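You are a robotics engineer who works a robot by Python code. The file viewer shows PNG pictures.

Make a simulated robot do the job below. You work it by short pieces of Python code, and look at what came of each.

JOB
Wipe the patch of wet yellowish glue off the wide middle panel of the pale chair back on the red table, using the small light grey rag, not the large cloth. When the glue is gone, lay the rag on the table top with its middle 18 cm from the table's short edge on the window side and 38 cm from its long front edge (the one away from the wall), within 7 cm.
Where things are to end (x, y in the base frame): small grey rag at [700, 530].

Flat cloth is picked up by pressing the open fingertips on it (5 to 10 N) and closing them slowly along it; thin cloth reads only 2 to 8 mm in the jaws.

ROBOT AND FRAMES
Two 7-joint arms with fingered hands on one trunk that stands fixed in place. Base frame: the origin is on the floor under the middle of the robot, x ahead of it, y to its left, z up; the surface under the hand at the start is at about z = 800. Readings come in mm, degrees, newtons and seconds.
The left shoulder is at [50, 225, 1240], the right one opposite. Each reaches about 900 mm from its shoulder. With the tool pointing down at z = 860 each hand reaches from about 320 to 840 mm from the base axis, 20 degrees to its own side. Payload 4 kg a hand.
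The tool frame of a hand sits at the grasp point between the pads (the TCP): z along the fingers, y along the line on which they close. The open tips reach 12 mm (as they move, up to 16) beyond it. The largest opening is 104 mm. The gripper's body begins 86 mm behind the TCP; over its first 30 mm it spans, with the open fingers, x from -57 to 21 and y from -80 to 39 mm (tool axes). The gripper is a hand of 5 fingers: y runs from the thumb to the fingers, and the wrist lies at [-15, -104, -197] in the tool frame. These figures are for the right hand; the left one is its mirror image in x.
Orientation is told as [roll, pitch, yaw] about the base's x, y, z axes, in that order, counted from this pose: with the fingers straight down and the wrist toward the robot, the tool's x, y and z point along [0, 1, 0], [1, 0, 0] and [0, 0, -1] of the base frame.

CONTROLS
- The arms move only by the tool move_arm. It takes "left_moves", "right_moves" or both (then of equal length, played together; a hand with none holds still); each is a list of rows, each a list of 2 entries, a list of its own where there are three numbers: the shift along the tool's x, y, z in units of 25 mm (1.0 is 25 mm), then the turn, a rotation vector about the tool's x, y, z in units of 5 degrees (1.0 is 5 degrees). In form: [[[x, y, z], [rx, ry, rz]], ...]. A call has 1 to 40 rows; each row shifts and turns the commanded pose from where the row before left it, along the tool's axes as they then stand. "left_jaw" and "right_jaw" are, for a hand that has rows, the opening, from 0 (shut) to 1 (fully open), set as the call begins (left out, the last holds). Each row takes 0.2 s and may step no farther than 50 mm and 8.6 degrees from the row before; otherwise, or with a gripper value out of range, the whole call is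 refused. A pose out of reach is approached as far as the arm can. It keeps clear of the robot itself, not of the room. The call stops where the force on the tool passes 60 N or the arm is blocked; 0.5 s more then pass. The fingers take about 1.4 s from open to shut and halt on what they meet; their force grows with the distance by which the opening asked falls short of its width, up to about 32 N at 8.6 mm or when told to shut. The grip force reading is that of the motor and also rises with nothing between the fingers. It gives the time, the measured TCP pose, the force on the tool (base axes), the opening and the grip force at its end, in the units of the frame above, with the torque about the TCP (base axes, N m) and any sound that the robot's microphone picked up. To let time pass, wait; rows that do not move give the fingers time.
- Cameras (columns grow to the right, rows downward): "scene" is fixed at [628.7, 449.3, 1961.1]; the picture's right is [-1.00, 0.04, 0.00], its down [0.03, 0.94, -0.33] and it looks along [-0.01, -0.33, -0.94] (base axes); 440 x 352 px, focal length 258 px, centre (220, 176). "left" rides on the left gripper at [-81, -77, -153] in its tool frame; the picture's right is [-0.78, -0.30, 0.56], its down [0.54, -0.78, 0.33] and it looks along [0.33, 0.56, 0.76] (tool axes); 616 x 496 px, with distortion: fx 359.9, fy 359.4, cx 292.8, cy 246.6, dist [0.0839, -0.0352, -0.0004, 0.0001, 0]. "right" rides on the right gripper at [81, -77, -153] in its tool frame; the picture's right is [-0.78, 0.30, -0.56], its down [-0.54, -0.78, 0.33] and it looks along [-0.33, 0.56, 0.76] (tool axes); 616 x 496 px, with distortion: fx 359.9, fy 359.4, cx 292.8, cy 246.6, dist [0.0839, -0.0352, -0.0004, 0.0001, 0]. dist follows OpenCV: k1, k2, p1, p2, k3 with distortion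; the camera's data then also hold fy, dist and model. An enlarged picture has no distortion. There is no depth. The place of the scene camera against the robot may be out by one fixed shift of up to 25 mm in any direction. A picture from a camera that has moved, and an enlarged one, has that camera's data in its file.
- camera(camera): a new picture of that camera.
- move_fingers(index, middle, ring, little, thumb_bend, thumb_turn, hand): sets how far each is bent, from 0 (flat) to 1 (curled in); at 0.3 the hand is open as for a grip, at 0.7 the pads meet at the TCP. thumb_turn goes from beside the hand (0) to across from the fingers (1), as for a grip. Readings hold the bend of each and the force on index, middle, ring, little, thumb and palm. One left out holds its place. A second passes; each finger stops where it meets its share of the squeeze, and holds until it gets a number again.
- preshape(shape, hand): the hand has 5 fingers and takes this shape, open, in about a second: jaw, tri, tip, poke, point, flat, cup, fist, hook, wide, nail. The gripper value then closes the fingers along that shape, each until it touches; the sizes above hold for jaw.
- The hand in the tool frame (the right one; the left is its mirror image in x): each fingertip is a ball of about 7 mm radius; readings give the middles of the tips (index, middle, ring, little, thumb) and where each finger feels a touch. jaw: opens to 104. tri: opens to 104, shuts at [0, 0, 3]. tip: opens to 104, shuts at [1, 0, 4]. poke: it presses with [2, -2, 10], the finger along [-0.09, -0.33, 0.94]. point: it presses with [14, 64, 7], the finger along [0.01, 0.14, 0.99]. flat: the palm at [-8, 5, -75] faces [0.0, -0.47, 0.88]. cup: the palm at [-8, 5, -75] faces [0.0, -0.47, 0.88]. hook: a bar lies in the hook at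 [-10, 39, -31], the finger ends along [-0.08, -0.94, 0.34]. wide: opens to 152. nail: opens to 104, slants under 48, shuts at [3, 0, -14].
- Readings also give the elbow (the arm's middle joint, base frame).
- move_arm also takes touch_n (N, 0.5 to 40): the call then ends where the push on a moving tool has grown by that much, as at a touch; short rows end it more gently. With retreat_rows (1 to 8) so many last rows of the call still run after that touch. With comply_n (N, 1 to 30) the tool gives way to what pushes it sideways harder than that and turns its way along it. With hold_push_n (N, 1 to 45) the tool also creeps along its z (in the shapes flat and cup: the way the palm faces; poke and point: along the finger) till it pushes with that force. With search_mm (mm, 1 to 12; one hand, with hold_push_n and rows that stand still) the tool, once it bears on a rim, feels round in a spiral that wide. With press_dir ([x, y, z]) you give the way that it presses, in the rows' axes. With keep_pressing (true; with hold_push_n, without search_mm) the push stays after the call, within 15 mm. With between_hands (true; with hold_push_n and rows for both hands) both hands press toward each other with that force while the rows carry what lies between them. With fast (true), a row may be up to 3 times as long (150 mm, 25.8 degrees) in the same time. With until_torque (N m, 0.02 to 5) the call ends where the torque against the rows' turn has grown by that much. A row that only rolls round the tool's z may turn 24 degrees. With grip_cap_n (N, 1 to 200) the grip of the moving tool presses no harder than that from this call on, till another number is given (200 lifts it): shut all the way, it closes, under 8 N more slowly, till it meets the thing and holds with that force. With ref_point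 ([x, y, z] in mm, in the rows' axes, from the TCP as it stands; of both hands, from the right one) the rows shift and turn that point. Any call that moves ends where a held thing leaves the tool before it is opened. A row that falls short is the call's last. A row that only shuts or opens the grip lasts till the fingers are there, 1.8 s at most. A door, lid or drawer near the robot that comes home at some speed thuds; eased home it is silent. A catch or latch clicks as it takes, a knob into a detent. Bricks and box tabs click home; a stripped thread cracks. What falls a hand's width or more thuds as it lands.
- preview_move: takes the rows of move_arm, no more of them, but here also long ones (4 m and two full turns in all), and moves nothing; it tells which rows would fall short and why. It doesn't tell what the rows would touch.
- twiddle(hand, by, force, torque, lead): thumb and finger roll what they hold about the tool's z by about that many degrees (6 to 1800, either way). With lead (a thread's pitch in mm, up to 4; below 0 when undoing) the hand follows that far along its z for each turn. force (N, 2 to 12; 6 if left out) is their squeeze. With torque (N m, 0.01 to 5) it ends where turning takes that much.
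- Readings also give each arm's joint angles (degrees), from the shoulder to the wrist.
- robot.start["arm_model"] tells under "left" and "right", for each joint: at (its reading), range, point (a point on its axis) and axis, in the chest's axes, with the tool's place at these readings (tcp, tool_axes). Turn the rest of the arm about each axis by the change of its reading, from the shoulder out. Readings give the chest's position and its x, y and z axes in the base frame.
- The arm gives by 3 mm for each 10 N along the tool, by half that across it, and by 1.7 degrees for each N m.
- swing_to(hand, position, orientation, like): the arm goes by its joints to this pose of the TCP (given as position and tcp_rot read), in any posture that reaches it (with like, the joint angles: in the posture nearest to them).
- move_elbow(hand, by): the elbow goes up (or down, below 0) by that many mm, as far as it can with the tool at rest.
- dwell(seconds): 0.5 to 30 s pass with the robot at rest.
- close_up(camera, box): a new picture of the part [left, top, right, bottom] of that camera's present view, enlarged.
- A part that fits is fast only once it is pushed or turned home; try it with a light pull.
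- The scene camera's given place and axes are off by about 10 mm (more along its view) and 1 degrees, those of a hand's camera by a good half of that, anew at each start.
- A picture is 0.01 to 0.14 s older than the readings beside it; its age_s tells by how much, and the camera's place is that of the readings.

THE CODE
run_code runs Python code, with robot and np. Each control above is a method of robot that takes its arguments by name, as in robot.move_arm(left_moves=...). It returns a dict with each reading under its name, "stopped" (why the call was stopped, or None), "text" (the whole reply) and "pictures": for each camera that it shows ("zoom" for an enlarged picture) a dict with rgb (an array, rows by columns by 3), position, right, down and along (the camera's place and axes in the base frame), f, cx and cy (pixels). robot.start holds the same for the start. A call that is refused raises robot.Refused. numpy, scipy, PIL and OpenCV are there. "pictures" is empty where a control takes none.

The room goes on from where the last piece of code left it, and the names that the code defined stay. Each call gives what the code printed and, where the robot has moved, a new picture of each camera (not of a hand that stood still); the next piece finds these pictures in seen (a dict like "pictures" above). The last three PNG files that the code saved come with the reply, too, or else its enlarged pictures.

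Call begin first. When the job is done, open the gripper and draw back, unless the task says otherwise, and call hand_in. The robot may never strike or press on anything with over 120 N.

Request:
begin()

```text
The code runs in /workdir/runs/start0.
t: 0.0
left_position: [581.3, 283.9, 1043.7]
left_tcp_rot: [0.0, 0.0, 1.9]
left_force: [0.4, 0.3, 0.2]
left_moment: [0.0, -0.04, -0.04]
left_width: 103.6
left_gripper_force: 0.0
left_shape: jaw
left_bend: [0.3, 0.3, 0.3, 0.3, 0.3, 0.97]
left_finger forces: [0.1, 0.0, 0.0, 0.1, 0.0, 0.1]
left_fingertips: [[-6.1, 58.6, 3.5], [10.4, 58.4, 4.1], [28.0, 59.7, -0.8], [42.9, 56.9, -20.4], [-0.1, -58.4, 1.2]]
left_joint angles: [49.4, 48.4, -34.9, 108.0, 45.3, -89.0, 37.9]
left_elbow: [243.9, 479.4, 1096.7]
right_position: [479.9, -138.1, 1063.5]
right_tcp_rot: [0.0, 0.1, 1.9]
right_force: [0.4, 0.4, 0.7]
right_moment: [0.02, -0.01, -0.01]
right_width: 103.4
right_gripper_force: 0.0
right_shape: jaw
right_bend: [0.3, 0.3, 0.3, 0.3, 0.3, 0.97]
right_finger forces: [0.0, 0.0, 0.0, 0.0, 0.0, 0.0]
right_fingertips: [[5.9, 57.7, 2.4], [-11.7, 59.2, 4.6], [-28.3, 59.3, 0.3], [-42.5, 56.7, -19.1], [0.4, -58.9, 1.5]]
right_joint angles: [83.4, 48.5, -78.4, 128.4, 54.7, -89.0, 75.3]
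right_elbow: [297.3, -473.7, 1217.1]
chest position: [-0.3, -0.1, 1240.3]
chest axes: [[1.0, 0.0, 0.0], [0.0, 1.0, 0.0], [0.0, 0.0, 1.0]]
at 0 s; pictures: scene, right, left
```

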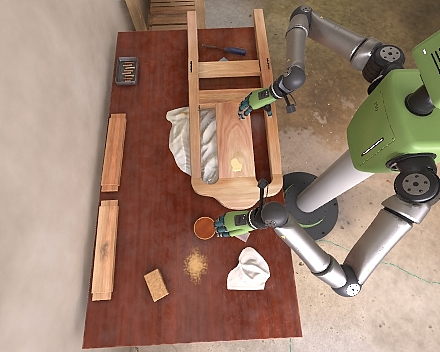

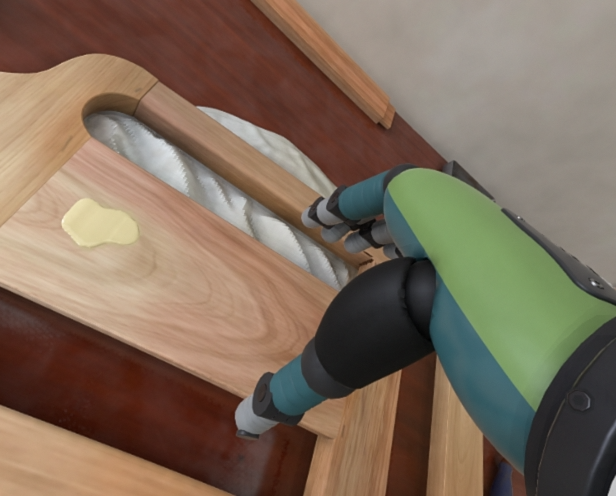

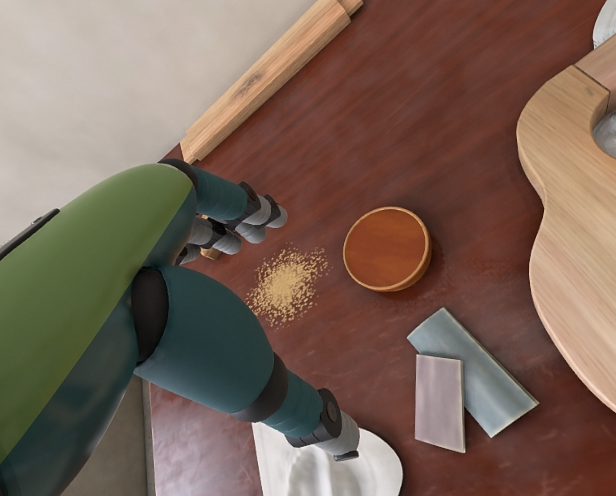

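```python
from PIL import Image
s=robot.start
for k,v in s['pictures'].items():
    print(k,{a:(b if a!='rgb' else b.shape) for a,b in v.items()})
r=robot.close_up(camera='scene',box=[160,190,310,310])
z=r['pictures']['zoom']; print({a:(b if a!='rgb' else b.shape) for a,b in z.items()})
Image.fromarray(z['rgb']).save('a.png')
r=robot.close_up(camera='scene',box=[150,80,310,208])
z=r['pictures']['zoom']
Image.fromarray(z['rgb']).save('b.png')
r=robot.close_up(camera='scene',box=[0,0,440,352])
z=r['pictures']['zoom']
Image.fromarray(z['rgb']).save('c.png')
print(s['arm_model'])
```

```text
scene {'position': array([ 628.7,  449.3, 1961.1]), 'right': array([-0.9994,  0.036 ,  0.    ]), 'down': array([ 0.0339,  0.9434, -0.3298]), 'along': array([-0.0119, -0.3296, -0.944 ]), 'f': 258.3, 'cx': 220.0, 'cy': 176.0, 'age_s': 0.041, 'rgb': (352, 440, 3)}
right {'position': array([ 398.8,  -58.7, 1216.9]), 'right': array([ 0.3229, -0.7655,  0.5565]), 'down': array([-0.7572, -0.5617, -0.3333]), 'along': array([ 0.5678, -0.3138, -0.7611]), 'f': 359.9, 'cx': 292.8, 'cy': 246.6, 'fy': 359.4, 'dist': array([ 0.0839, -0.0352, -0.0004,  0.0001,  0.    ]), 'model': 'radial', 'age_s': 0.025, 'rgb': (496, 616, 3)}
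left {'position': array([ 507. ,  199. , 1198.1]), 'right': array([-0.2673, -0.7856, -0.558 ]), 'down': array([-0.7951,  0.507 , -0.3328]), 'along': array([ 0.5443,  0.3547, -0.7602]), 'f': 359.9, 'cx': 292.8, 'cy': 246.6, 'fy': 359.4, 'dist': array([ 0.0839, -0.0352, -0.0004,  0.0001,  0.    ]), 'model': 'radial', 'age_s': 0.044, 'rgb': (496, 616, 3)}
{'position': array([ 628.7,  449.3, 1961.1]), 'right': array([-0.9994,  0.036 ,  0.    ]), 'down': array([ 0.0339,  0.9434, -0.3298]), 'along': array([-0.0119, -0.3296, -0.944 ]), 'f': 757.7, 'cx': 176.0, 'cy': -41.1, 'age_s': 0.041, 'rgb': (352, 440, 3)}
{'left': {'at': [49.43, 48.37, -34.93, 107.96, 45.26, -89.02, 37.94], 'range': [[-66.0, 170.0], [-23.0, 147.0], [-147.0, 147.0], [2.0, 144.0], [-164.0, 164.0], [-115.0, 115.0], [-172.0, 172.0]], 'point': [[50.0, 155.0, 0.0], [50.0, 225.0, 0.0], [103.0, 303.5, -45.4], [243.8, 479.0, -144.3], [328.5, 428.3, -101.7], [476.8, 295.4, 1.7], [509.9, 296.5, -42.2]], 'axis': [[0.0, -1.0, 0.0], [0.6503, 0.0, 0.7597], [-0.5047, -0.7474, 0.432], [0.0932, -0.5447, -0.8335], [-0.6608, 0.5923, -0.4609], [-0.4634, -0.8051, -0.3702], [-0.6016, -0.0209, 0.7985]], 'slides': [False, False, False, False, False, False, False], 'tcp': [581.7, 284.0, -195.5], 'tool_axes': [[-0.0346, 0.9994, 0.0001], [0.9994, 0.0346, 0.0001], [0.0001, 0.0001, -1.0]]}, 'right': {'at': [83.43, 48.46, -78.4, 128.35, 54.73, -88.95, 75.32], 'range': [[-66.0, 170.0], [-23.0, 147.0], [-147.0, 147.0], [2.0, 144.0], [-164.0, 164.0], [-115.0, 115.0], [-172.0, 172.0]], 'point': [[50.0, -155.0, 0.0], [50.0, -225.0, 0.0], [119.2, -303.6, -8.0], [295.6, -474.0, -24.2], [334.3, -374.8, -9.4], [374.8, -156.3, 21.5], [407.9, -155.2, -22.4]], 'axis': [[0.0, -1.0, 0.0], [-0.1145, 0.0, -0.9934], [0.6588, -0.7485, -0.0759], [-0.0374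, -0.1334, 0.9904], [0.1805, 0.9739, 0.138], [0.7808, -0.2272, 0.582], [0.6013, 0.0205, -0.7987]], 'slides': [False, False, False, False, False, False, False], 'tcp': [478.7, -137.7, -175.7], 'tool_axes': [[-0.0339, 0.9994, 0.0001], [0.9994, 0.0339, -0.0002], [-0.0002, 0.0001, -1.0]]}}
at 0 s; pictures: a.png, b.png, c.png
```

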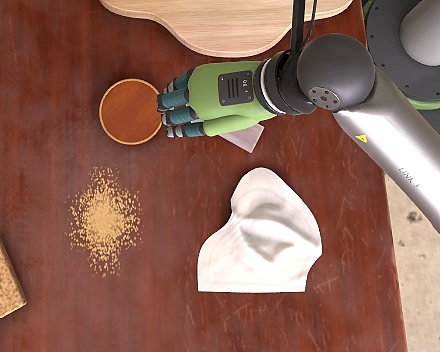

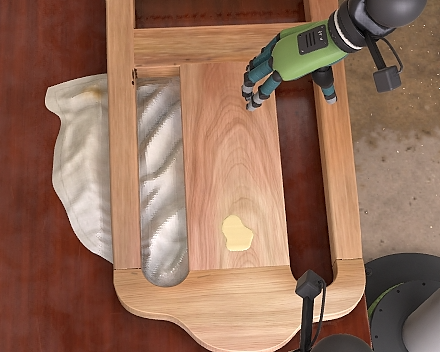

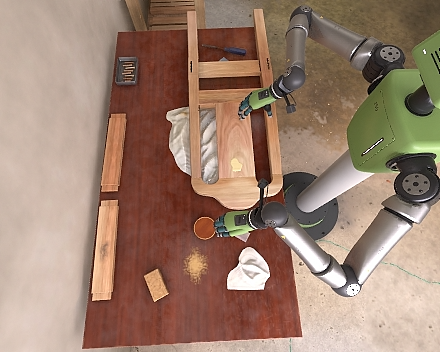

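```python
import cv2
from scipy.spatial.transform import Rotation as Rot
def ray(c,u,v):
    fy=c.get('fy',c['f'])
    if c.get('dist') is not None:
        K=np.array([[c['f'],0,c['cx']],[0,fy,c['cy']],[0,0,1]])
        x,y=cv2.undistortPoints(np.array([[[u,v]]],float),K,np.array(c['dist'],float))[0,0]
    else:
        x=(u-c['cx'])/c['f']; y=(v-c['cy'])/fy
    d=np.array(c['right'])*x+np.array(c['down'])*y+np.array(c['along'])
    return np.array(c['position'],float),d/np.linalg.norm(d)
def onz(c,u,v,z):
    p,d=ray(c,u,v); return p+d*(z-p[2])/d[2]
def proj(c,P):
    q=np.array(P,float)-c['position']; X=np.array([q@c['right'],q@c['down'],q@c['along']])
    x,y=X[0]/X[2],X[1]/X[2]
    if c.get('dist') is not None:
        k1,k2,p1,p2,k3=c['dist']; r2=x*x+y*y; f=1+k1*r2+k2*r2**2+k3*r2**3
        x,y=x*f+2*p1*x*y+p2*(r2+2*x*x), y*f+p1*(r2+2*y*y)+2*p2*x*y
    return np.array([c['cx']+c['f']*x,c['cy']+c.get('fy',c['f'])*y])
def tri(*obs):
    A=np.zeros((3,3));b=np.zeros(3);rs=[]
    for c,u,v in obs:
        p,d=ray(c,u,v);M=np.eye(3)-np.outer(d,d);A+=M;b+=M@p;rs.append((p,M))
    P=np.linalg.solve(A,b)
    return P,[round(float(np.linalg.norm(M@(P-p))),1) for p,M in rs]
np.set_printoptions(precision=1,suppress=True)
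S=s['pictures']['scene'];R0=s['pictures']['right'];L0=s['pictures']['left']
for n,(u,v) in dict(c1=(83,348),c2=(302,336),c3=(118,32),rag=(248,270),rag1=(227,289),rag2=(264,289),ragtop=(248,247),tin=(204,228),saw=(196,265),block=(156,285)).items():
    print(n,onz(S,u,v,800))
print('glue',tri((S,236.5,164.5),(R0,99,224)))
print('tin',tri((S,204.3,228),(L0,387,248)))
print('saw',tri((S,196,265),(L0,287,285)))
print('panel corner',tri((S,218.7,178),(R0,89,138)))
print('joint',tri((S,191.3,178),(R0,157,81),(L0,573,65)))
print(proj(S,[700,530,800]))
```

```text
c1 [1168.3  728.2  800. ]
c2 [317.1 718.5 800. ]
c3 [1184.5 -879.2  800. ]
rag [511.  468.5 800. ]
rag1 [602.9 539.  800. ]
rag2 [450.2 544.5 800. ]
ragtop [504.2 374.8 800. ]
tin [694.  286.2 800. ]
saw [730.4 440.6 800. ]
block [896.7 513.2 800. ]
glue (array([546. ,  -4.6, 847.4]), [14.6, 14.6])
tin (array([700. , 275.6, 809.9]), [14.3, 14.3])
saw (array([742.2, 431.2, 781.1]), [13.7, 13.7])
panel corner (array([629.2,  56.4, 835.9]), [12.3, 12.3])
joint (array([750.6,  47.8, 850.2]), [18.2, 7.8, 11.0])
[203.5 287.5]
at 0 s; pictures: none, as the robot has not moved
```

```python
B0=np.array([[0,1,0],[1,0,0],[0,0,-1.]]).T
def Rm(rpy): return Rot.from_euler('xyz',rpy,degrees=True).as_matrix()@B0
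def rpy_of(R): return Rot.from_matrix(R@B0.T).as_euler('xyz',degrees=True)
last=dict(s)
def upd(r):
    for k,v in r.items():
        if k not in('pictures',): last[k]=v
    return r
def pose(h): return np.array(last[h+'_position'],float),Rm(last[h+'_tcp_rot'])
def rows_to(p0,R0_,wps,step=30,astep=6):
    rows=[];p=np.array(p0,float);R=R0_.copy()
    for (p1,R1) in wps:
        p1=np.array(p1,float)
        if R1 is None: R1=R
        rv=Rot.from_matrix(R.T@R1).as_rotvec()
        n=int(max(1,np.ceil(np.linalg.norm(p1-p)/step),np.ceil(np.degrees(np.linalg.norm(rv))/astep)))
        dp=(p1-p)/n; dR=Rot.from_rotvec(rv/n).as_matrix()
        for i in range(n):
            rows.append([list(map(float,R.T@dp/25)),list(map(float,np.degrees(rv/n)/5))])
            R=R@dR;p=p+dp
    return rows
def show(r,h):
    print(h,'t',r.get('t'),'stop',r.get('stopped'),'pos',r[h+'_position'],'rot',r[h+'_tcp_rot'],'F',r[h+'_force'],'w',r[h+'_width'],'gf',r[h+'_gripper_force'],'ff',r.get(h+'_finger forces'))
def go(h,p,rpy=None,step=30,astep=6,via=(),quiet=False,**kw):
    p0,R=pose(h)
    wps=[(a,None if b is None else Rm(b)) for a,b in list(via)+[(p,rpy)]]
    rows=rows_to(p0,R,wps,step,astep)
    r=upd(robot.move_arm(**{h+'_moves':rows},**kw))
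    if not quiet: show(r,h)
    return r
def prev(h,wps,frm=None):
    p0,R=pose(h)
    rows=rows_to(p0,R,[(a,None if b is None else Rm(b)) for a,b in wps],step=120,astep=20)
    return robot.preview_move(**{h+'_moves':rows})['text']
print(prev('left',[([430,510,1010],[0,0,0])]))
r=go('left',[430,510,1010],[0,0,0])
print(r['text'])
L1=r['pictures']['left']
```

```text
every row is in reach
left fingertips at the last pose, as now bent (base frame): [[488.0, 504.0, 1008.0], [489.0, 521.0, 1007.0], [490.0, 538.0, 1011.0], [487.0, 553.0, 1030.0], [371.0, 510.0, 1009.0]]
left t 2.5 stop None pos [429.3, 510.4, 1011.2] rot [-0.2, -0.1, 0.3] F [-0.6, -0.2, 0.3] w 103.8 gf 0.1 ff [0.1, 0.1, 0.0, 0.0, 0.1, 0.0]
t: 2.5
left_position: [429.3, 510.4, 1011.2]
left_tcp_rot: [-0.2, -0.1, 0.3]
left_force: [-0.6, -0.2, 0.3]
left_moment: [-0.01, 0.0, -0.06]
left_width: 103.8
left_gripper_force: 0.1
left_shape: jaw
left_bend: [0.3, 0.3, 0.3, 0.3, 0.3, 0.97]
left_finger forces: [0.1, 0.1, 0.0, 0.0, 0.1, 0.0]
left_fingertips: [[-6.1, 58.6, 3.5], [10.4, 58.4, 4.1], [28.0, 59.7, -0.8], [42.9, 56.9, -20.4], [-0.1, -58.4, 1.2]]
left_joint angles: [17.8, 111.1, -40.5, 113.1, 88.7, -27.1, 19.7]
left_elbow: [30.4, 556.4, 1352.4]
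right_position: [480.0, -138.1, 1063.4]
right_tcp_rot: [0.0, 0.1, 1.9]
right_force: [-0.5, 0.2, 0.9]
right_moment: [-0.02, -0.02, 0.0]
right_width: 103.4
right_gripper_force: 0.1
right_shape: jaw
right_bend: [0.3, 0.3, 0.3, 0.3, 0.3, 0.97]
right_finger forces: [0.0, 0.0, 0.1, 0.2, 0.0, 0.1]
right_fingertips: [[5.9, 57.7, 2.4], [-11.7, 59.2, 4.6], [-28.3, 59.3, 0.3], [-42.5, 56.7, -19.1], [0.4, -58.9, 1.5]]
right_joint angles: [83.4, 48.5, -78.4, 128.4, 54.7, -88.9, 75.3]
right_elbow: [297.3, -473.7, 1217.1]
left joints allow a turn about the tool's z of: [0.0, 0.0]
chest position: [-0.2, -0.1, 1240.3]
chest axes: [[1.0, 0.0, -0.0001], [0.0, 1.0, 0.0], [0.0001, 0.0, 1.0]]
Traceback (most recent call last):
  File "code3", line 39, in <module>
    L1=r['pictures']['left']
       ~~~~~~~~~~~~~^^^^^^^^
KeyError: 'left'
at 2 s; pictures: scene, left
```

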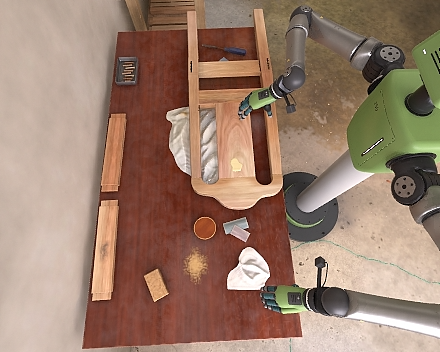

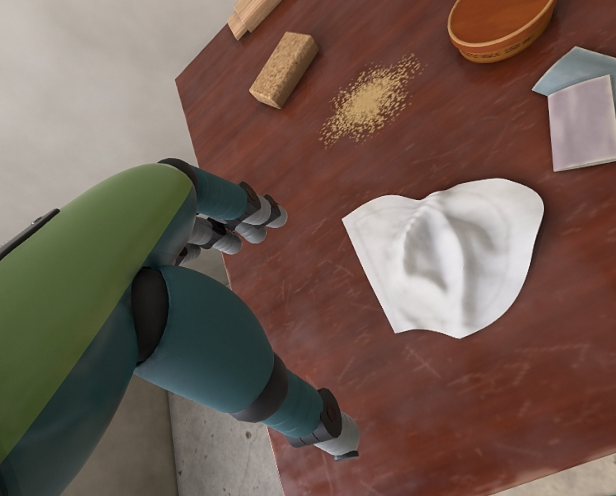

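```python
L1=seen['left'];S1=seen['scene']
print({a:b for a,b in L1.items() if a!='rgb'})
print('sandpaper corner',tri((L0,416,438),(L1,554,171)))
print('sandpaper corner2',tri((L0,407,339),(L1,531,90)))
print('saw',tri((L0,287,285),(L1,370,102)))
for n,(u,v) in dict(a=(342,219),b=(394,333),c=(460,338),d=(544,205),e=(497,178),f=(430,200),g=(410,250),h=(455,250),corner=(175,79),edge=(285,495),edge2=(229,280),front=(615,454),front2=(480,492)).items():
    print(n,onz(L1,u,v,800))
z=robot.close_up(camera='left',box=[320,150,570,350])['pictures']['zoom'];ZL1=z
Image.fromarray(z['rgb']).save('a.png')
z=robot.close_up(camera='scene',box=[190,200,300,300])['pictures']['zoom'];ZS1=z
Image.fromarray(z['rgb']).save('b.png')
z=robot.close_up(camera='right',box=[20,150,200,300])['pictures']['zoom'];ZR0=z
Image.fromarray(z['rgb']).save('c.png')
```

```text
{'position': array([ 353.6,  428.9, 1165.1]), 'right': array([-0.3, -0.8, -0.6]), 'down': array([-0.8,  0.5, -0.3]), 'along': array([ 0.6,  0.3, -0.8]), 'f': 359.9, 'cx': 292.8, 'cy': 246.6, 'fy': 359.4, 'dist': array([ 0.1, -0. , -0. ,  0. ,  0. ]), 'model': 'radial', 'age_s': 0.049}
sandpaper corner (array([522. , 323.6, 806.7]), [0.1, 0.1])
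sandpaper corner2 (array([605.6, 289.4, 811.3]), [0.6, 0.6])
saw (array([739.1, 409.9, 805.7]), [0.8, 0.8])
a [612.4 513.8 800. ]
b [459.5 518.8 800. ]
c [429.5 466.5 800. ]
d [501.5 345.7 800. ]
e [549.1 358.5 800. ]
f [568.2 418.9 800. ]
g [529.1 463.4 800. ]
h [504.7 427.  800. ]
corner [1204.   719.9  800. ]
edge [367.9 694.2 800. ]
edge2 [634.7 703.7 800. ]
front [322.1 419.3 800. ]
front2 [324.  514.2 800. ]
at 2 s; pictures: a.png, b.png, c.png
```

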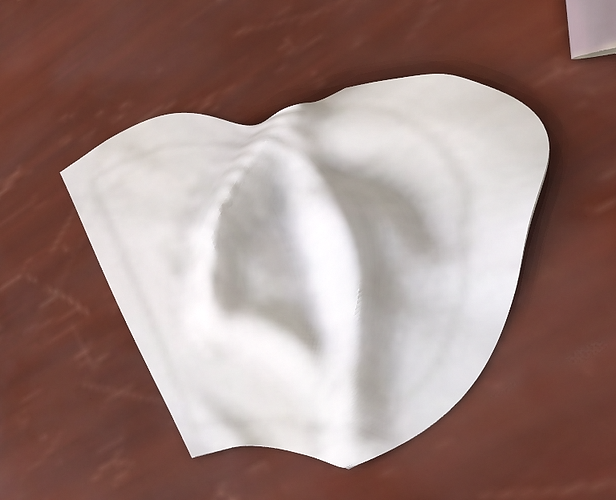

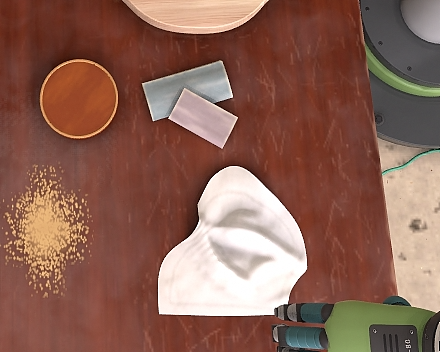

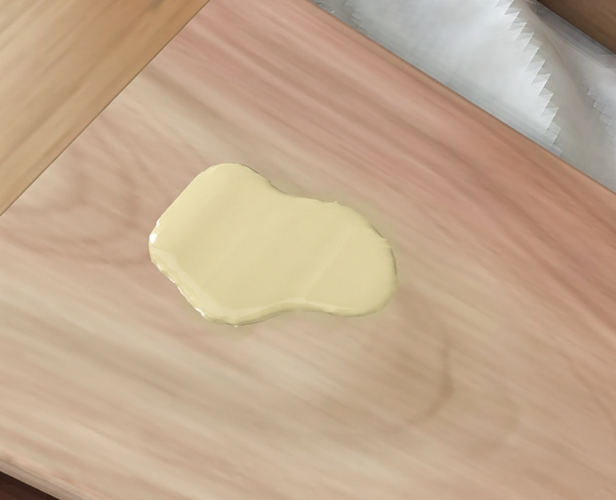

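```python
np.set_printoptions(precision=2,suppress=True)
print(prev('right',[([450,-20,1040],[0,0,0])]))
r=go('right',[450,-20,1040],[0,0,0])
R1=robot.camera(camera='right')['pictures']['right']
```

```text
every row is in reach
right fingertips at the last pose, as now bent (base frame): [[507.0, -14.0, 1038.0], [508.0, -31.0, 1037.0], [508.0, -48.0, 1041.0], [506.0, -63.0, 1060.0], [390.0, -20.0, 1039.0]]
right t 4.0 stop None pos [449.2, -19.4, 1042.3] rot [0.0, -0.2, 0.0] F [-0.3, 0.0, 0.3] w 103.4 gf 0.1 ff [0.0, 0.0, 0.0, 0.0, 0.0, 0.0]
at 4 s; pictures: scene, right
```

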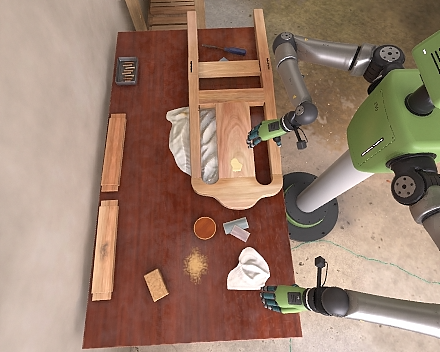

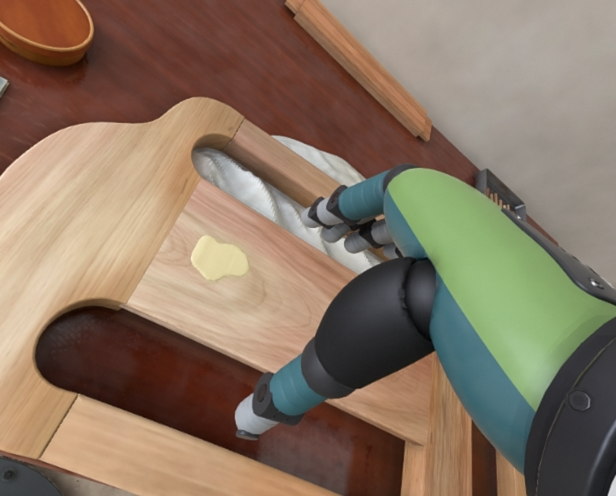

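```python
z=robot.close_up(camera='right',box=[110,160,300,320])['pictures']['zoom'];ZR1=z
Image.fromarray(z['rgb']).save('a.png')
def gluemask(c):
    h=cv2.cvtColor(c['rgb'],cv2.COLOR_RGB2HSV)
    m=((h[...,0]>=20)&(h[...,0]<=35)&(h[...,1]>50)&(h[...,2]>150)).astype(np.uint8)
    m=cv2.morphologyEx(m,cv2.MORPH_OPEN,np.ones((5,5),np.uint8))
    n,l,st,ce=cv2.connectedComponentsWithStats(m)
    i=1+np.argmax(st[1:,4]);return (l==i).astype(np.uint8),ce[i],st[i]
m0,c0,st0=gluemask(ZR0);m1,c1,st1=gluemask(ZR1)
print(c0,st0,c1,st1)
G,e=tri((ZR0,*c0),(ZR1,*c1));print(G,e)
for m,c in((m0,ZR0),(m1,ZR1)):
    ct=max(cv2.findContours(m,cv2.RETR_EXTERNAL,cv2.CHAIN_APPROX_NONE)[0],key=len)[:,0]
    P=np.array([onz(c,u,v,G[2]) for u,v in ct[::5]]);print(P.min(0),P.max(0))
print('panel corner far',tri((R0,89,138),(R1,202,179)))
print('joint',tri((R0,157,81),(R1,244,118)),tri((R0,157,81),(R1,244,118),(L0,573,65)))
print('panel corner near low',tri((R0,333,438),(R1,424,446)))
for n,(u,v) in dict(a=(127,304),b=(78,395)).items(): print(n,onz(R1,u,v,G[2]))
```

```text
[271.77 251.28] [  149   162   253   167 29132] [348.65 310.26] [  262   235   182   147 18479]
[558.85 -15.45 843.67] [0.0, 0.0]
[530.32 -51.02 843.67] [586.04  13.33 843.67]
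[530.19 -51.46 843.67] [585.99  13.98 843.67]
panel corner far (array([632.  ,  45.32, 848.13]), [0.3, 0.3])
joint (array([759.18,  42.07, 844.53]), [0.2, 0.2]) (array([751.46,  40.28, 853.74]), [1.2, 2.7, 3.1])
panel corner near low (array([ 482.12, -338.18,  863.36]), [0.8, 0.8])
a [471.92  39.86 843.67]
b [394.6   33.05 843.67]
at 4 s; pictures: a.png
```

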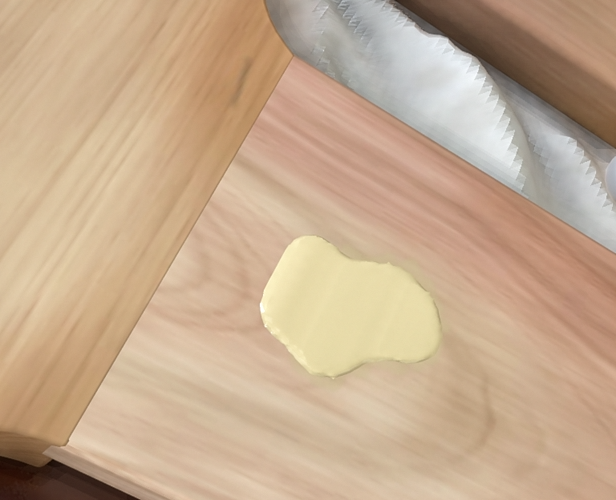

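```python
print(prev('left',[([515,437,920],[0,0,-90]),([515,437,812],None),([515,437,1020],None),([559,-16,1020],None),([559,-16,855],None),([559,-110,855],None),([559,-16,1020],None),([690,550,1020],None),([690,550,830],None)]))
r=go('left',[515,437,920],[0,0,-90])
print(r['left_joint angles'],r['left_elbow'])
```

```text
left hand would fall short: row 21, 22, 23, 24 (row 21: the arm is stretched; short by 38.0 mm and 0.0 degrees; no clear posture reaches the last pose from here)
left fingertips at the last pose, as now bent (base frame): [[685.0, 492.0, 827.0], [702.0, 491.0, 826.0], [719.0, 490.0, 830.0], [734.0, 493.0, 849.0], [691.0, 609.0, 828.0]]
left t 7.7 stop None pos [515.6, 437.9, 919.6] rot [0.0, -0.3, -90.5] F [0.4, 0.3, 0.5] w 103.8 gf 0.1 ff [0.1, 0.0, 0.0, 0.0, 0.0, 0.1]
[46.3, 58.2, -39.6, 66.8, 103.2, -92.3, -90.7] [202.5, 513.9, 1116.0]
at 8 s; pictures: scene, left
```

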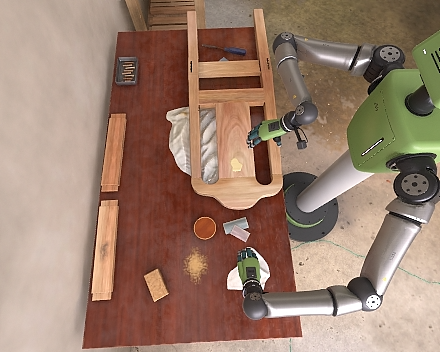

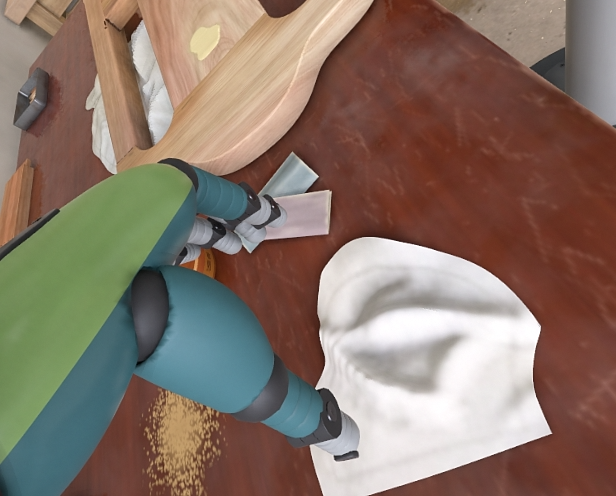

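```python
L2=seen['left']
print('corner b',tri((L1,394,333),(L2,552,433)))
print('corner c',tri((L1,460,338),(L2,541,326)))
print('sp',tri((L1,554,171),(L2,329,234),(L0,416,438)))
def draw(c,pts,fn,col=(255,0,0),sc=1):
    im=c['rgb'].copy()
    for P in pts:
        u,v=proj(c,P);cv2.circle(im,(int(round(u)),int(round(v))),4,col,1)
    Image.fromarray(im).save(fn)
p,R=pose('left');p=np.array([503,440,815.])
tips=[p+R@np.array(t) for t in last['left_fingertips']]
print(np.array(tips))
draw(L2,tips+[p],'a.png');draw(L1,tips+[p],'b.png')
```

```text
corner b (array([449.92, 516.81, 821.79]), [4.7, 4.7])
corner c (array([422.82, 468.7 , 813.96]), [5.2, 5.2])
sp (array([519.64, 324.3 , 802.25]), [4.4, 6.5, 2.5])
[[496.39 381.44 811.81]
 [512.89 381.49 811.21]
 [530.48 380.06 816.11]
 [545.4  382.84 835.7 ]
 [503.41 498.39 813.49]]
at 8 s; pictures: a.png, b.png
```

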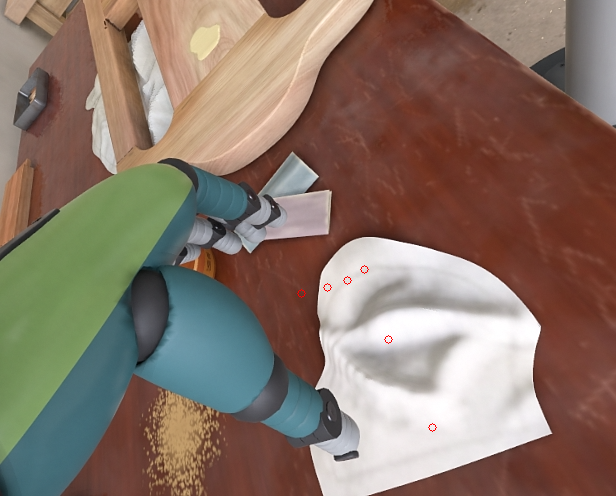

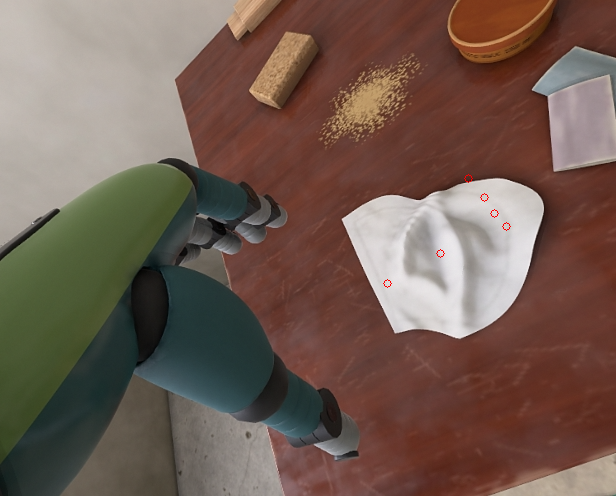

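```python
r=go('left',[503,440,860],[0,0,-90])
r=go('left',[503,440,800],[0,0,-90],step=4,touch_n=4)
print(r['text'])
```

```text
left t 8.9 stop None pos [502.2, 440.1, 856.8] rot [0.1, 0.3, -89.8] F [-0.2, -0.4, 0.4] w 103.8 gf 0.1 ff [0.0, 0.1, 0.0, 0.0, 0.0, 0.0]
left t 12.3 stop stopped in row 14 (left hand): the force on the tool changed by as much as was asked; the commanded pose now lies on the row's line, as far along as the tool got pos [501.9, 438.7, 811.3] rot [0.2, 0.2, -89.8] F [-0.7, 0.9, 0.4] w 103.7 gf 0.0 ff [0.0, 0.0, 0.1, 0.0, 0.0, 0.0]
t: 12.3
left_position: [501.9, 438.7, 811.3]
left_tcp_rot: [0.2, 0.2, -89.8]
left_force: [-0.7, 0.9, 0.4]
left_moment: [-0.05, -0.01, 0.02]
left_width: 103.7
left_gripper_force: 0.0
left_shape: jaw
left_bend: [0.3, 0.3, 0.3, 0.3, 0.3, 0.97]
left_finger forces: [0.0, 0.0, 0.1, 0.0, 0.0, 0.0]
left_fingertips: [[-6.1, 58.6, 3.5], [10.4, 58.4, 4.1], [28.0, 59.7, -0.8], [42.9, 56.9, -20.4], [-0.1, -58.4, 1.2]]
left_joint angles: [38.9, 54.1, -41.7, 59.5, 101.8, -83.6, -99.9]
left_elbow: [195.5, 501.0, 1082.6]
right_position: [449.8, -18.1, 1042.1]
right_tcp_rot: [0.0, -0.2, 0.1]
right_force: [-0.3, -0.4, 0.0]
right_moment: [-0.01, 0.0, 0.01]
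right_width: 103.4
right_gripper_force: 0.0
right_shape: jaw
right_bend: [0.3, 0.3, 0.3, 0.3, 0.3, 0.97]
right_finger forces: [0.1, 0.0, 0.0, 0.0, 0.1, 0.1]
right_fingertips: [[5.9, 57.7, 2.4], [-11.7, 59.2, 4.6], [-28.3, 59.3, 0.3], [-42.5, 56.7, -19.1], [0.4, -58.9, 1.5]]
right_joint angles: [82.0, 26.1, -82.5, 124.8, 48.9, -100.6, 91.8]
right_elbow: [369.5, -359.3, 1196.9]
left joints allow a turn about the tool's z of: [90.0, -250.0]
chest position: [-0.3, -0.1, 1240.3]
chest axes: [[1.0, -0.0001, 0.0], [0.0001, 1.0, 0.0], [0.0, 0.0, 1.0]]
stopped in row 14 (left hand): the force on the tool changed by as much as was asked; the commanded pose now lies on the row's line, as far along as the tool got
at 12 s; pictures: scene, left
```

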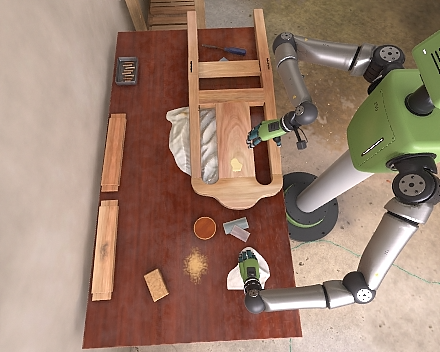

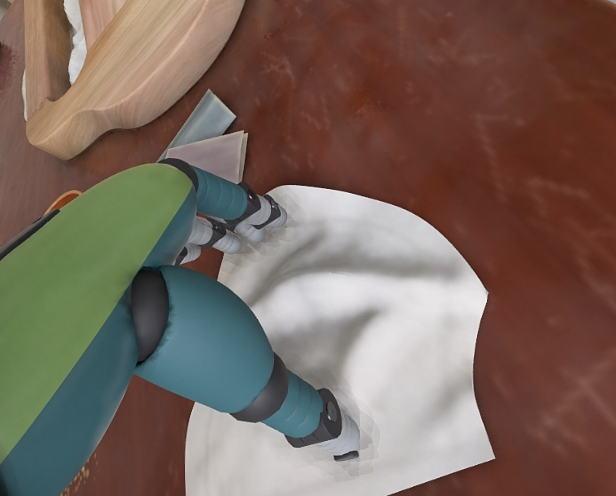

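```python
Z=[[0,0,0],[0,0,0]]
r=upd(robot.move_arm(left_moves=[Z]*5,hold_push_n=6));show(r,'left')
for j in [0.85,0.7,0.55,0.4,0.25,0.12,0.0]:
    r=upd(robot.move_arm(left_moves=[Z]*3,left_jaw=j,hold_push_n=6));show(r,'left')
print(r['left_fingertips'])
```

```text
left t 13.7 stop None pos [503.1, 439.0, 810.7] rot [0.3, -0.2, -89.9] F [-0.7, 1.6, 5.7] w 103.3 gf 0.1 ff [0.0, 0.0, 0.1, 0.0, 0.1, 0.0]
left t 14.8 stop None pos [502.2, 436.8, 813.3] rot [0.0, -0.5, -89.7] F [0.9, -1.4, 8.7] w 53.5 gf 8.4 ff [0.1, 0.1, 0.0, 0.0, 0.0, 0.0]
left t 16.5 stop None pos [503.9, 437.6, 811.2] rot [0.0, -0.6, -89.8] F [-0.9, 1.3, 7.5] w 75.5 gf 2.8 ff [0.0, 0.0, 0.0, 0.1, 0.1, 0.0]
left t 17.8 stop None pos [502.7, 437.4, 811.4] rot [-0.1, -0.4, -89.8] F [0.5, 0.1, 5.9] w 21.2 gf 2.3 ff [0.0, 0.1, 0.0, 0.0, 0.3, 0.0]
left t 19.5 stop None pos [503.7, 436.7, 810.3] rot [-0.2, -0.3, -89.8] F [-0.3, -0.8, 2.0] w 33.0 gf 6.0 ff [0.1, 0.1, 0.0, 0.0, 0.1, 0.0]
left t 21.1 stop None pos [504.1, 438.6, 810.6] rot [-0.1, -0.3, -89.8] F [-0.7, -0.8, 7.2] w 19.7 gf 1.1 ff [0.0, 0.0, 0.0, 0.0, 0.2, 0.1]
left t 22.4 stop None pos [504.1, 436.1, 812.3] rot [-0.2, -0.4, -89.8] F [-1.0, -1.2, 7.9] w 8.2 gf 2.4 ff [0.0, 0.1, 0.0, 0.0, 0.1, 0.0]
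left t 23.7 stop None pos [501.3, 437.5, 811.6] rot [-0.4, -0.3, -89.9] F [-1.0, 4.0, 13.6] w 3.0 gf 32.1 ff [0.0, 0.0, 0.0, 0.0, 0.0, 0.0]
[[-4.9, 8.1, 3.1], [10.9, 7.7, 3.4], [26.9, 4.9, 1.5], [42.1, 6.3, -11.7], [2.7, 0.5, -2.0]]
at 24 s; pictures: scene, left
```

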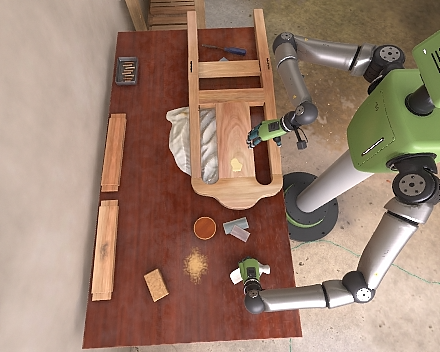

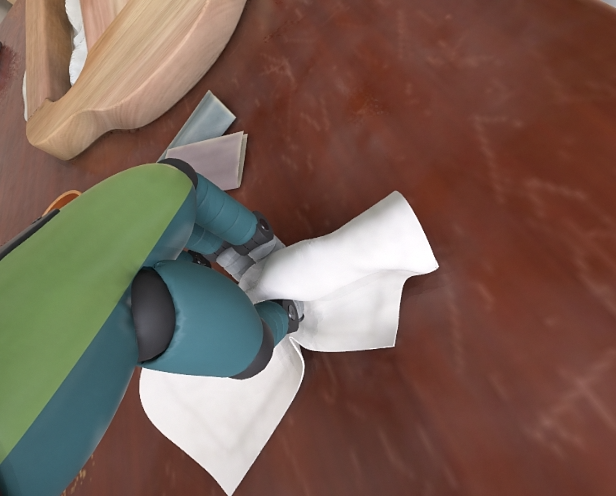

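```python
p,_=pose('left')
r=go('left',[p[0],p[1],850],[0,0,-90],step=8)
r=go('left',[p[0],p[1],990],[0,0,-90],step=20)
print(r['left_fingertips'],r['left_bend'])
z=robot.close_up(camera='scene',box=[190,200,310,310])['pictures']['zoom']
```

```text
left t 25.4 stop None pos [501.3, 439.2, 845.6] rot [0.3, 0.4, -89.8] F [0.3, 1.1, -0.1] w 2.8 gf 31.7 ff [0.0, 0.0, 0.0, 0.0, 0.0, 0.0]
left t 27.4 stop None pos [503.0, 437.9, 991.2] rot [-0.1, 0.1, -89.9] F [-0.3, -0.2, 1.0] w 2.7 gf 31.8 ff [0.1, 0.0, 0.1, 0.0, 0.0, 0.0]
[[-6.4, 7.8, 2.5], [12.2, 9.7, 2.6], [26.9, 4.9, 1.5], [42.0, 5.6, -12.0], [2.1, 0.4, -1.5]] [0.7, 0.7, 0.71, 0.71, 0.72, 1.0]
at 27 s; pictures: scene, left, 033_zoom.png
```

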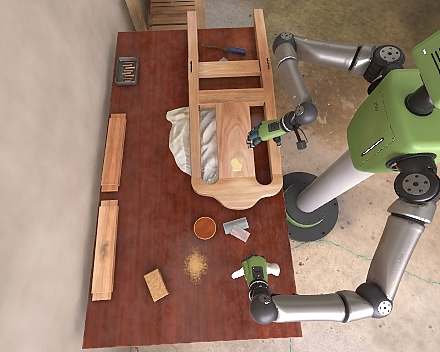

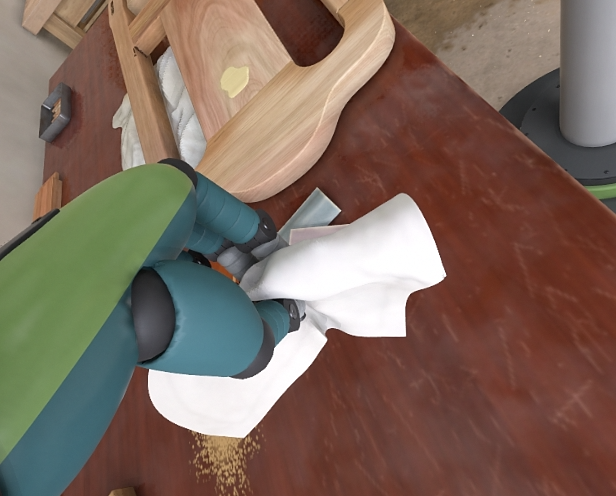

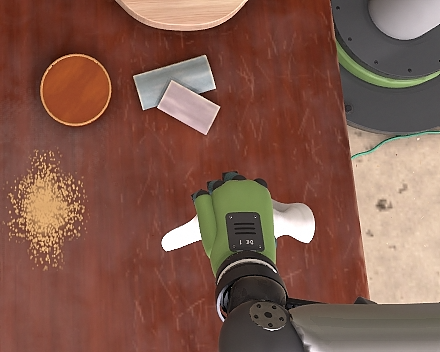

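```python
def camfor(h,p,rpy):
    R=Rm(rpy);sg=1 if h=='right' else -1
    c=dict(R0)
    c['position']=np.array(p)+R@np.array([81*sg,-77,-153.])
    c['right']=R@np.array([-0.78,0.30*sg,-0.56*sg]);c['down']=R@np.array([-0.54*sg,-0.78,0.33]);c['along']=R@np.array([-0.33*sg,0.56,0.76])
    return c
for p,rpy in [([450,-260,1010],[0,-20,50]),([470,-280,1020],[0,-30,60]),([480,-260,1020],[0,-30,75]),([440,-220,1030],[0,-30,50])]:
    c=camfor('right',p,rpy);print(p,rpy,c['position'],proj(c,G),proj(c,G+[0,0,100]),proj(c,[503,437,990]))
    print(prev('right',[(p,rpy)]))
```

```text
[450, -260, 1010] [0, -20, 50] [ 307.8  -303.45 1127.44] [181.39 190.84] [223.97 130.86] [  86.08 -144.05]
every row is in reach
right fingertips at the last pose, as now bent (base frame): [[481.0, -214.0, 1026.0], [494.0, -224.0, 1026.0], [507.0, -236.0, 1030.0], [513.0, -252.0, 1047.0], [414.0, -303.0, 987.0]]
[470, -280, 1020] [0, -30, 60] [ 328.26 -363.5  1114.  ] [169.42 234.12] [212.05 176.62] [123.7  -16.27]
every row is in reach
right fingertips at the last pose, as now bent (base frame): [[490.0, -233.0, 1046.0], [506.0, -240.0, 1045.0], [519.0, -250.0, 1049.0], [527.0, -268.0, 1064.0], [444.0, -324.0, 988.0]]
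[480, -260, 1020] [0, -30, 75] [ 364.7  -377.34 1114.  ] [212.44 268.65] [257.67 215.35] [214.65  57.03]
every row is in reach
right fingertips at the last pose, as now bent (base frame): [[487.0, -209.0, 1046.0], [504.0, -212.0, 1045.0], [520.0, -218.0, 1049.0], [531.0, -233.0, 1064.0], [467.0, -309.0, 988.0]]
[440, -220, 1030] [0, -30, 50] [ 285.91 -277.62 1124.  ] [167.06 262.29] [212.4  203.71] [ 67.42 -41.07]
every row is in reach
right fingertips at the last pose, as now bent (base frame): [[468.0, -177.0, 1056.0], [482.0, -187.0, 1055.0], [494.0, -199.0, 1059.0], [498.0, -218.0, 1074.0], [407.0, -259.0, 998.0]]
at 29 s; pictures: scene
```

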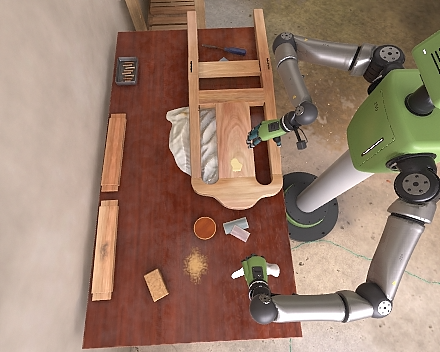

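```python
r=go('right',[480,-290,1020],[0,-35,62],via=[([450,-150,1060],[0,-10,25])])
print(r['right_joint angles'],r['right_elbow'])
r=go('left',[550,-10,980],[0,0,-90],via=[([520,300,1000],[0,0,-90])],step=25)
print(r['left_joint angles'],r['left_elbow'])
```

```text
right t 31.7 stop None pos [477.4, -290.1, 1019.5] rot [0.0, -34.9, 61.9] F [0.9, 0.6, 0.5] w 103.7 gf 0.0 ff [0.1, 0.0, 0.0, 0.0, 0.0, 0.0]
[58.6, 84.5, -76.4, 105.4, 163.6, -38.4, -93.5] [98.9, -571.3, 1217.2]
left t 36.0 stop None pos [548.3, -9.8, 983.2] rot [0.2, -0.1, -89.9] F [0.0, 0.6, 0.6] w 2.7 gf 32.2 ff [0.0, 0.0, 0.0, 0.1, 0.0, 0.0]
[60.5, 19.7, -54.7, 84.3, 81.1, -79.1, -37.9] [346.3, 329.9, 1086.7]
at 36 s; pictures: scene, right, left
```

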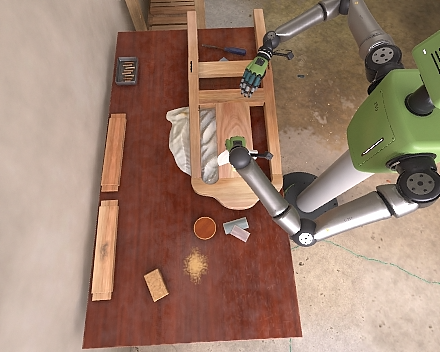

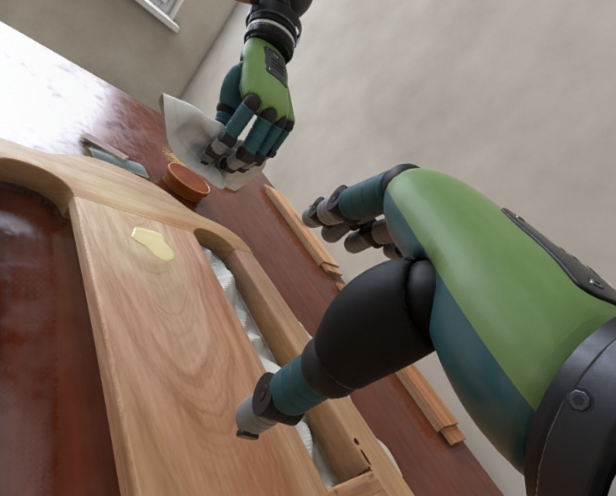

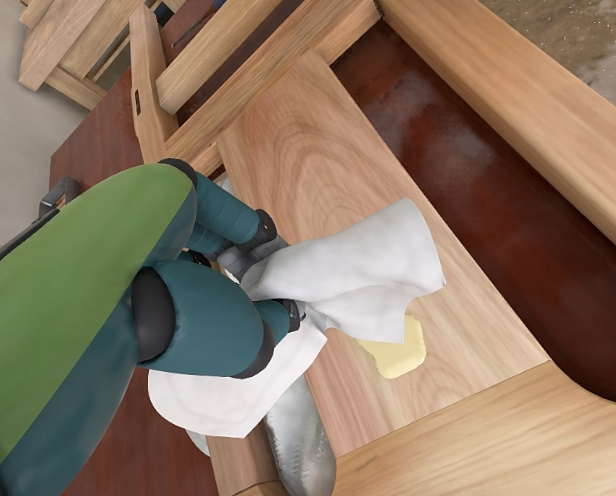

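```python
R2=seen['right'];L3=seen['left']
z=robot.close_up(camera='right',box=[150,80,300,200])['pictures']['zoom'];ZR2=z
p,R=pose('left')
tips=[p+R@np.array(t) for t in last['left_fingertips']]
draw(z,tips+[p],'a.png')
z=robot.close_up(camera='left',box=[130,170,470,450])['pictures']['zoom'];ZL3=z
draw(z,tips+[p],'b.png')
```

```text
at 37 s; pictures: a.png, b.png
```

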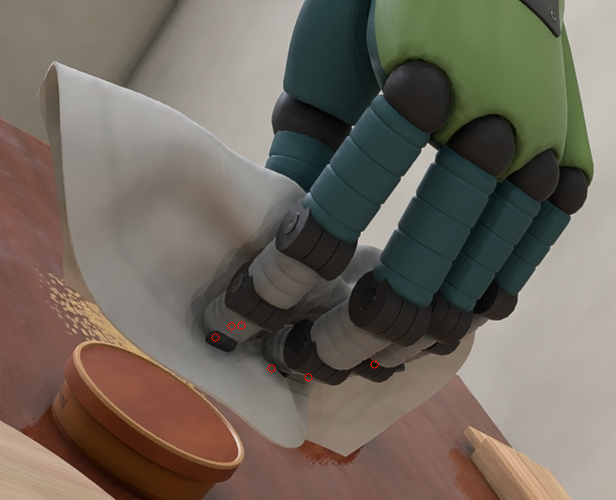

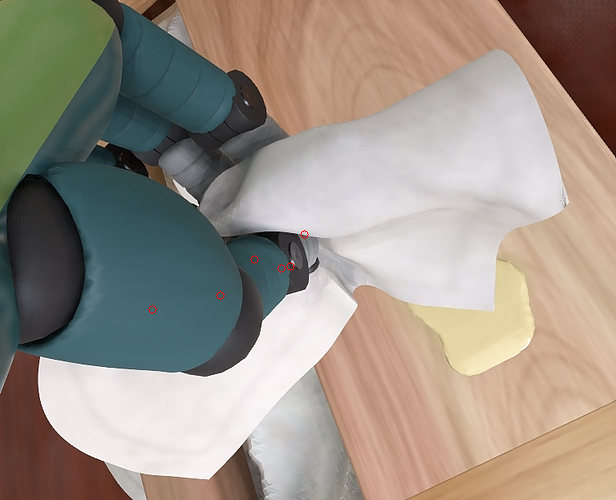

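```python
r=go('left',[550,-115,895],[0,0,-90],step=20)
z=robot.close_up(camera='right',box=[110,170,290,320])['pictures']['zoom']
Image.fromarray(z['rgb']).save('a.png')
r=go('left',[550,-85,865],[0,0,-90],step=4,touch_n=3)
z=robot.close_up(camera='right',box=[110,190,260,320])['pictures']['zoom']
Image.fromarray(z['rgb']).save('b.png')
```

```text
left t 38.5 stop None pos [550.2, -114.2, 894.9] rot [-0.1, 0.0, -90.2] F [0.3, 0.0, -0.5] w 2.7 gf 32.1 ff [0.1, 0.0, 0.0, 0.1, 0.0, 0.1]
left t 41.3 stop None pos [549.1, -85.0, 864.4] rot [-0.1, -0.1, -90.2] F [1.3, -0.1, 0.4] w 2.7 gf 32.6 ff [0.0, 0.0, 0.0, 0.0, 0.0, 0.2]
at 41 s; pictures: scene, left, a.png, b.png
```

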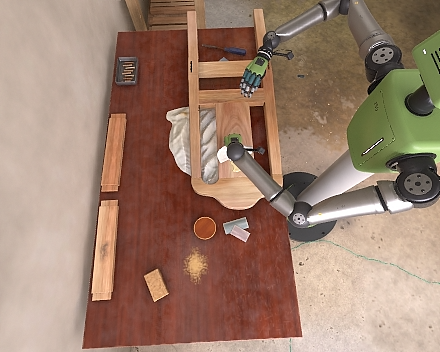

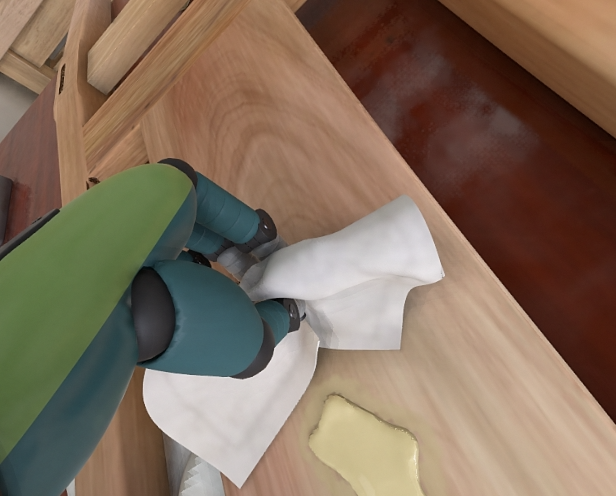

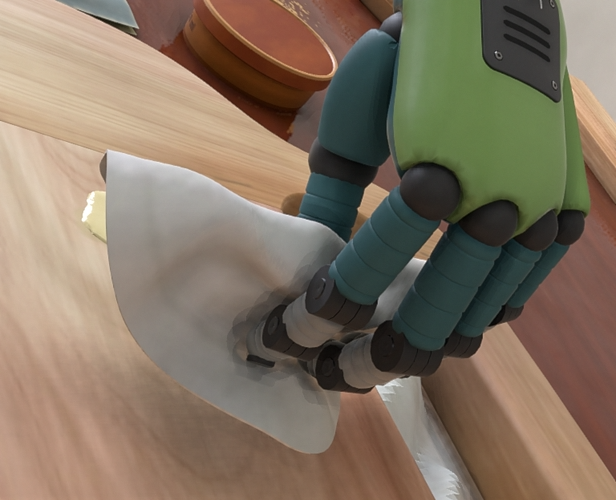

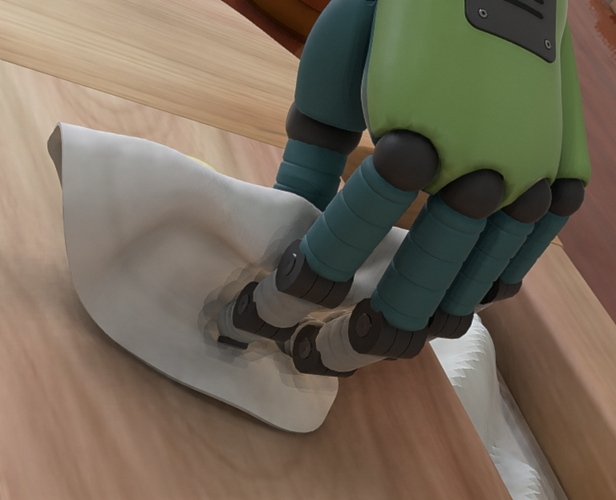

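```python
r=go('left',[550,-80,845],[0,0,-90],step=2,touch_n=3)
r=upd(robot.move_arm(left_moves=[Z]*5,hold_push_n=5));show(r,'left');print(r['left_moment'])
z=robot.close_up(camera='right',box=[110,190,260,320])['pictures']['zoom']
Image.fromarray(z['rgb']).save('b.png')
```

```text
left t 44.8 stop stopped in row 5 (left hand): the force on the tool changed by as much as was asked; the commanded pose now lies on the row's line, as far along as the tool got pos [549.8, -83.9, 860.3] rot [-0.1, -0.1, -90.2] F [-0.5, 1.7, 2.3] w 2.7 gf 32.0 ff [0.1, 0.0, 0.0, 0.0, 0.1, 0.0]
left t 46.0 stop None pos [550.1, -84.2, 859.9] rot [0.1, -0.3, -90.3] F [-1.7, 1.4, 5.7] w 2.7 gf 32.5 ff [0.0, 0.0, 0.0, 0.1, 0.0, 0.1]
[-0.06, 0.01, -0.01]
at 46 s; pictures: scene, left, b.png
```

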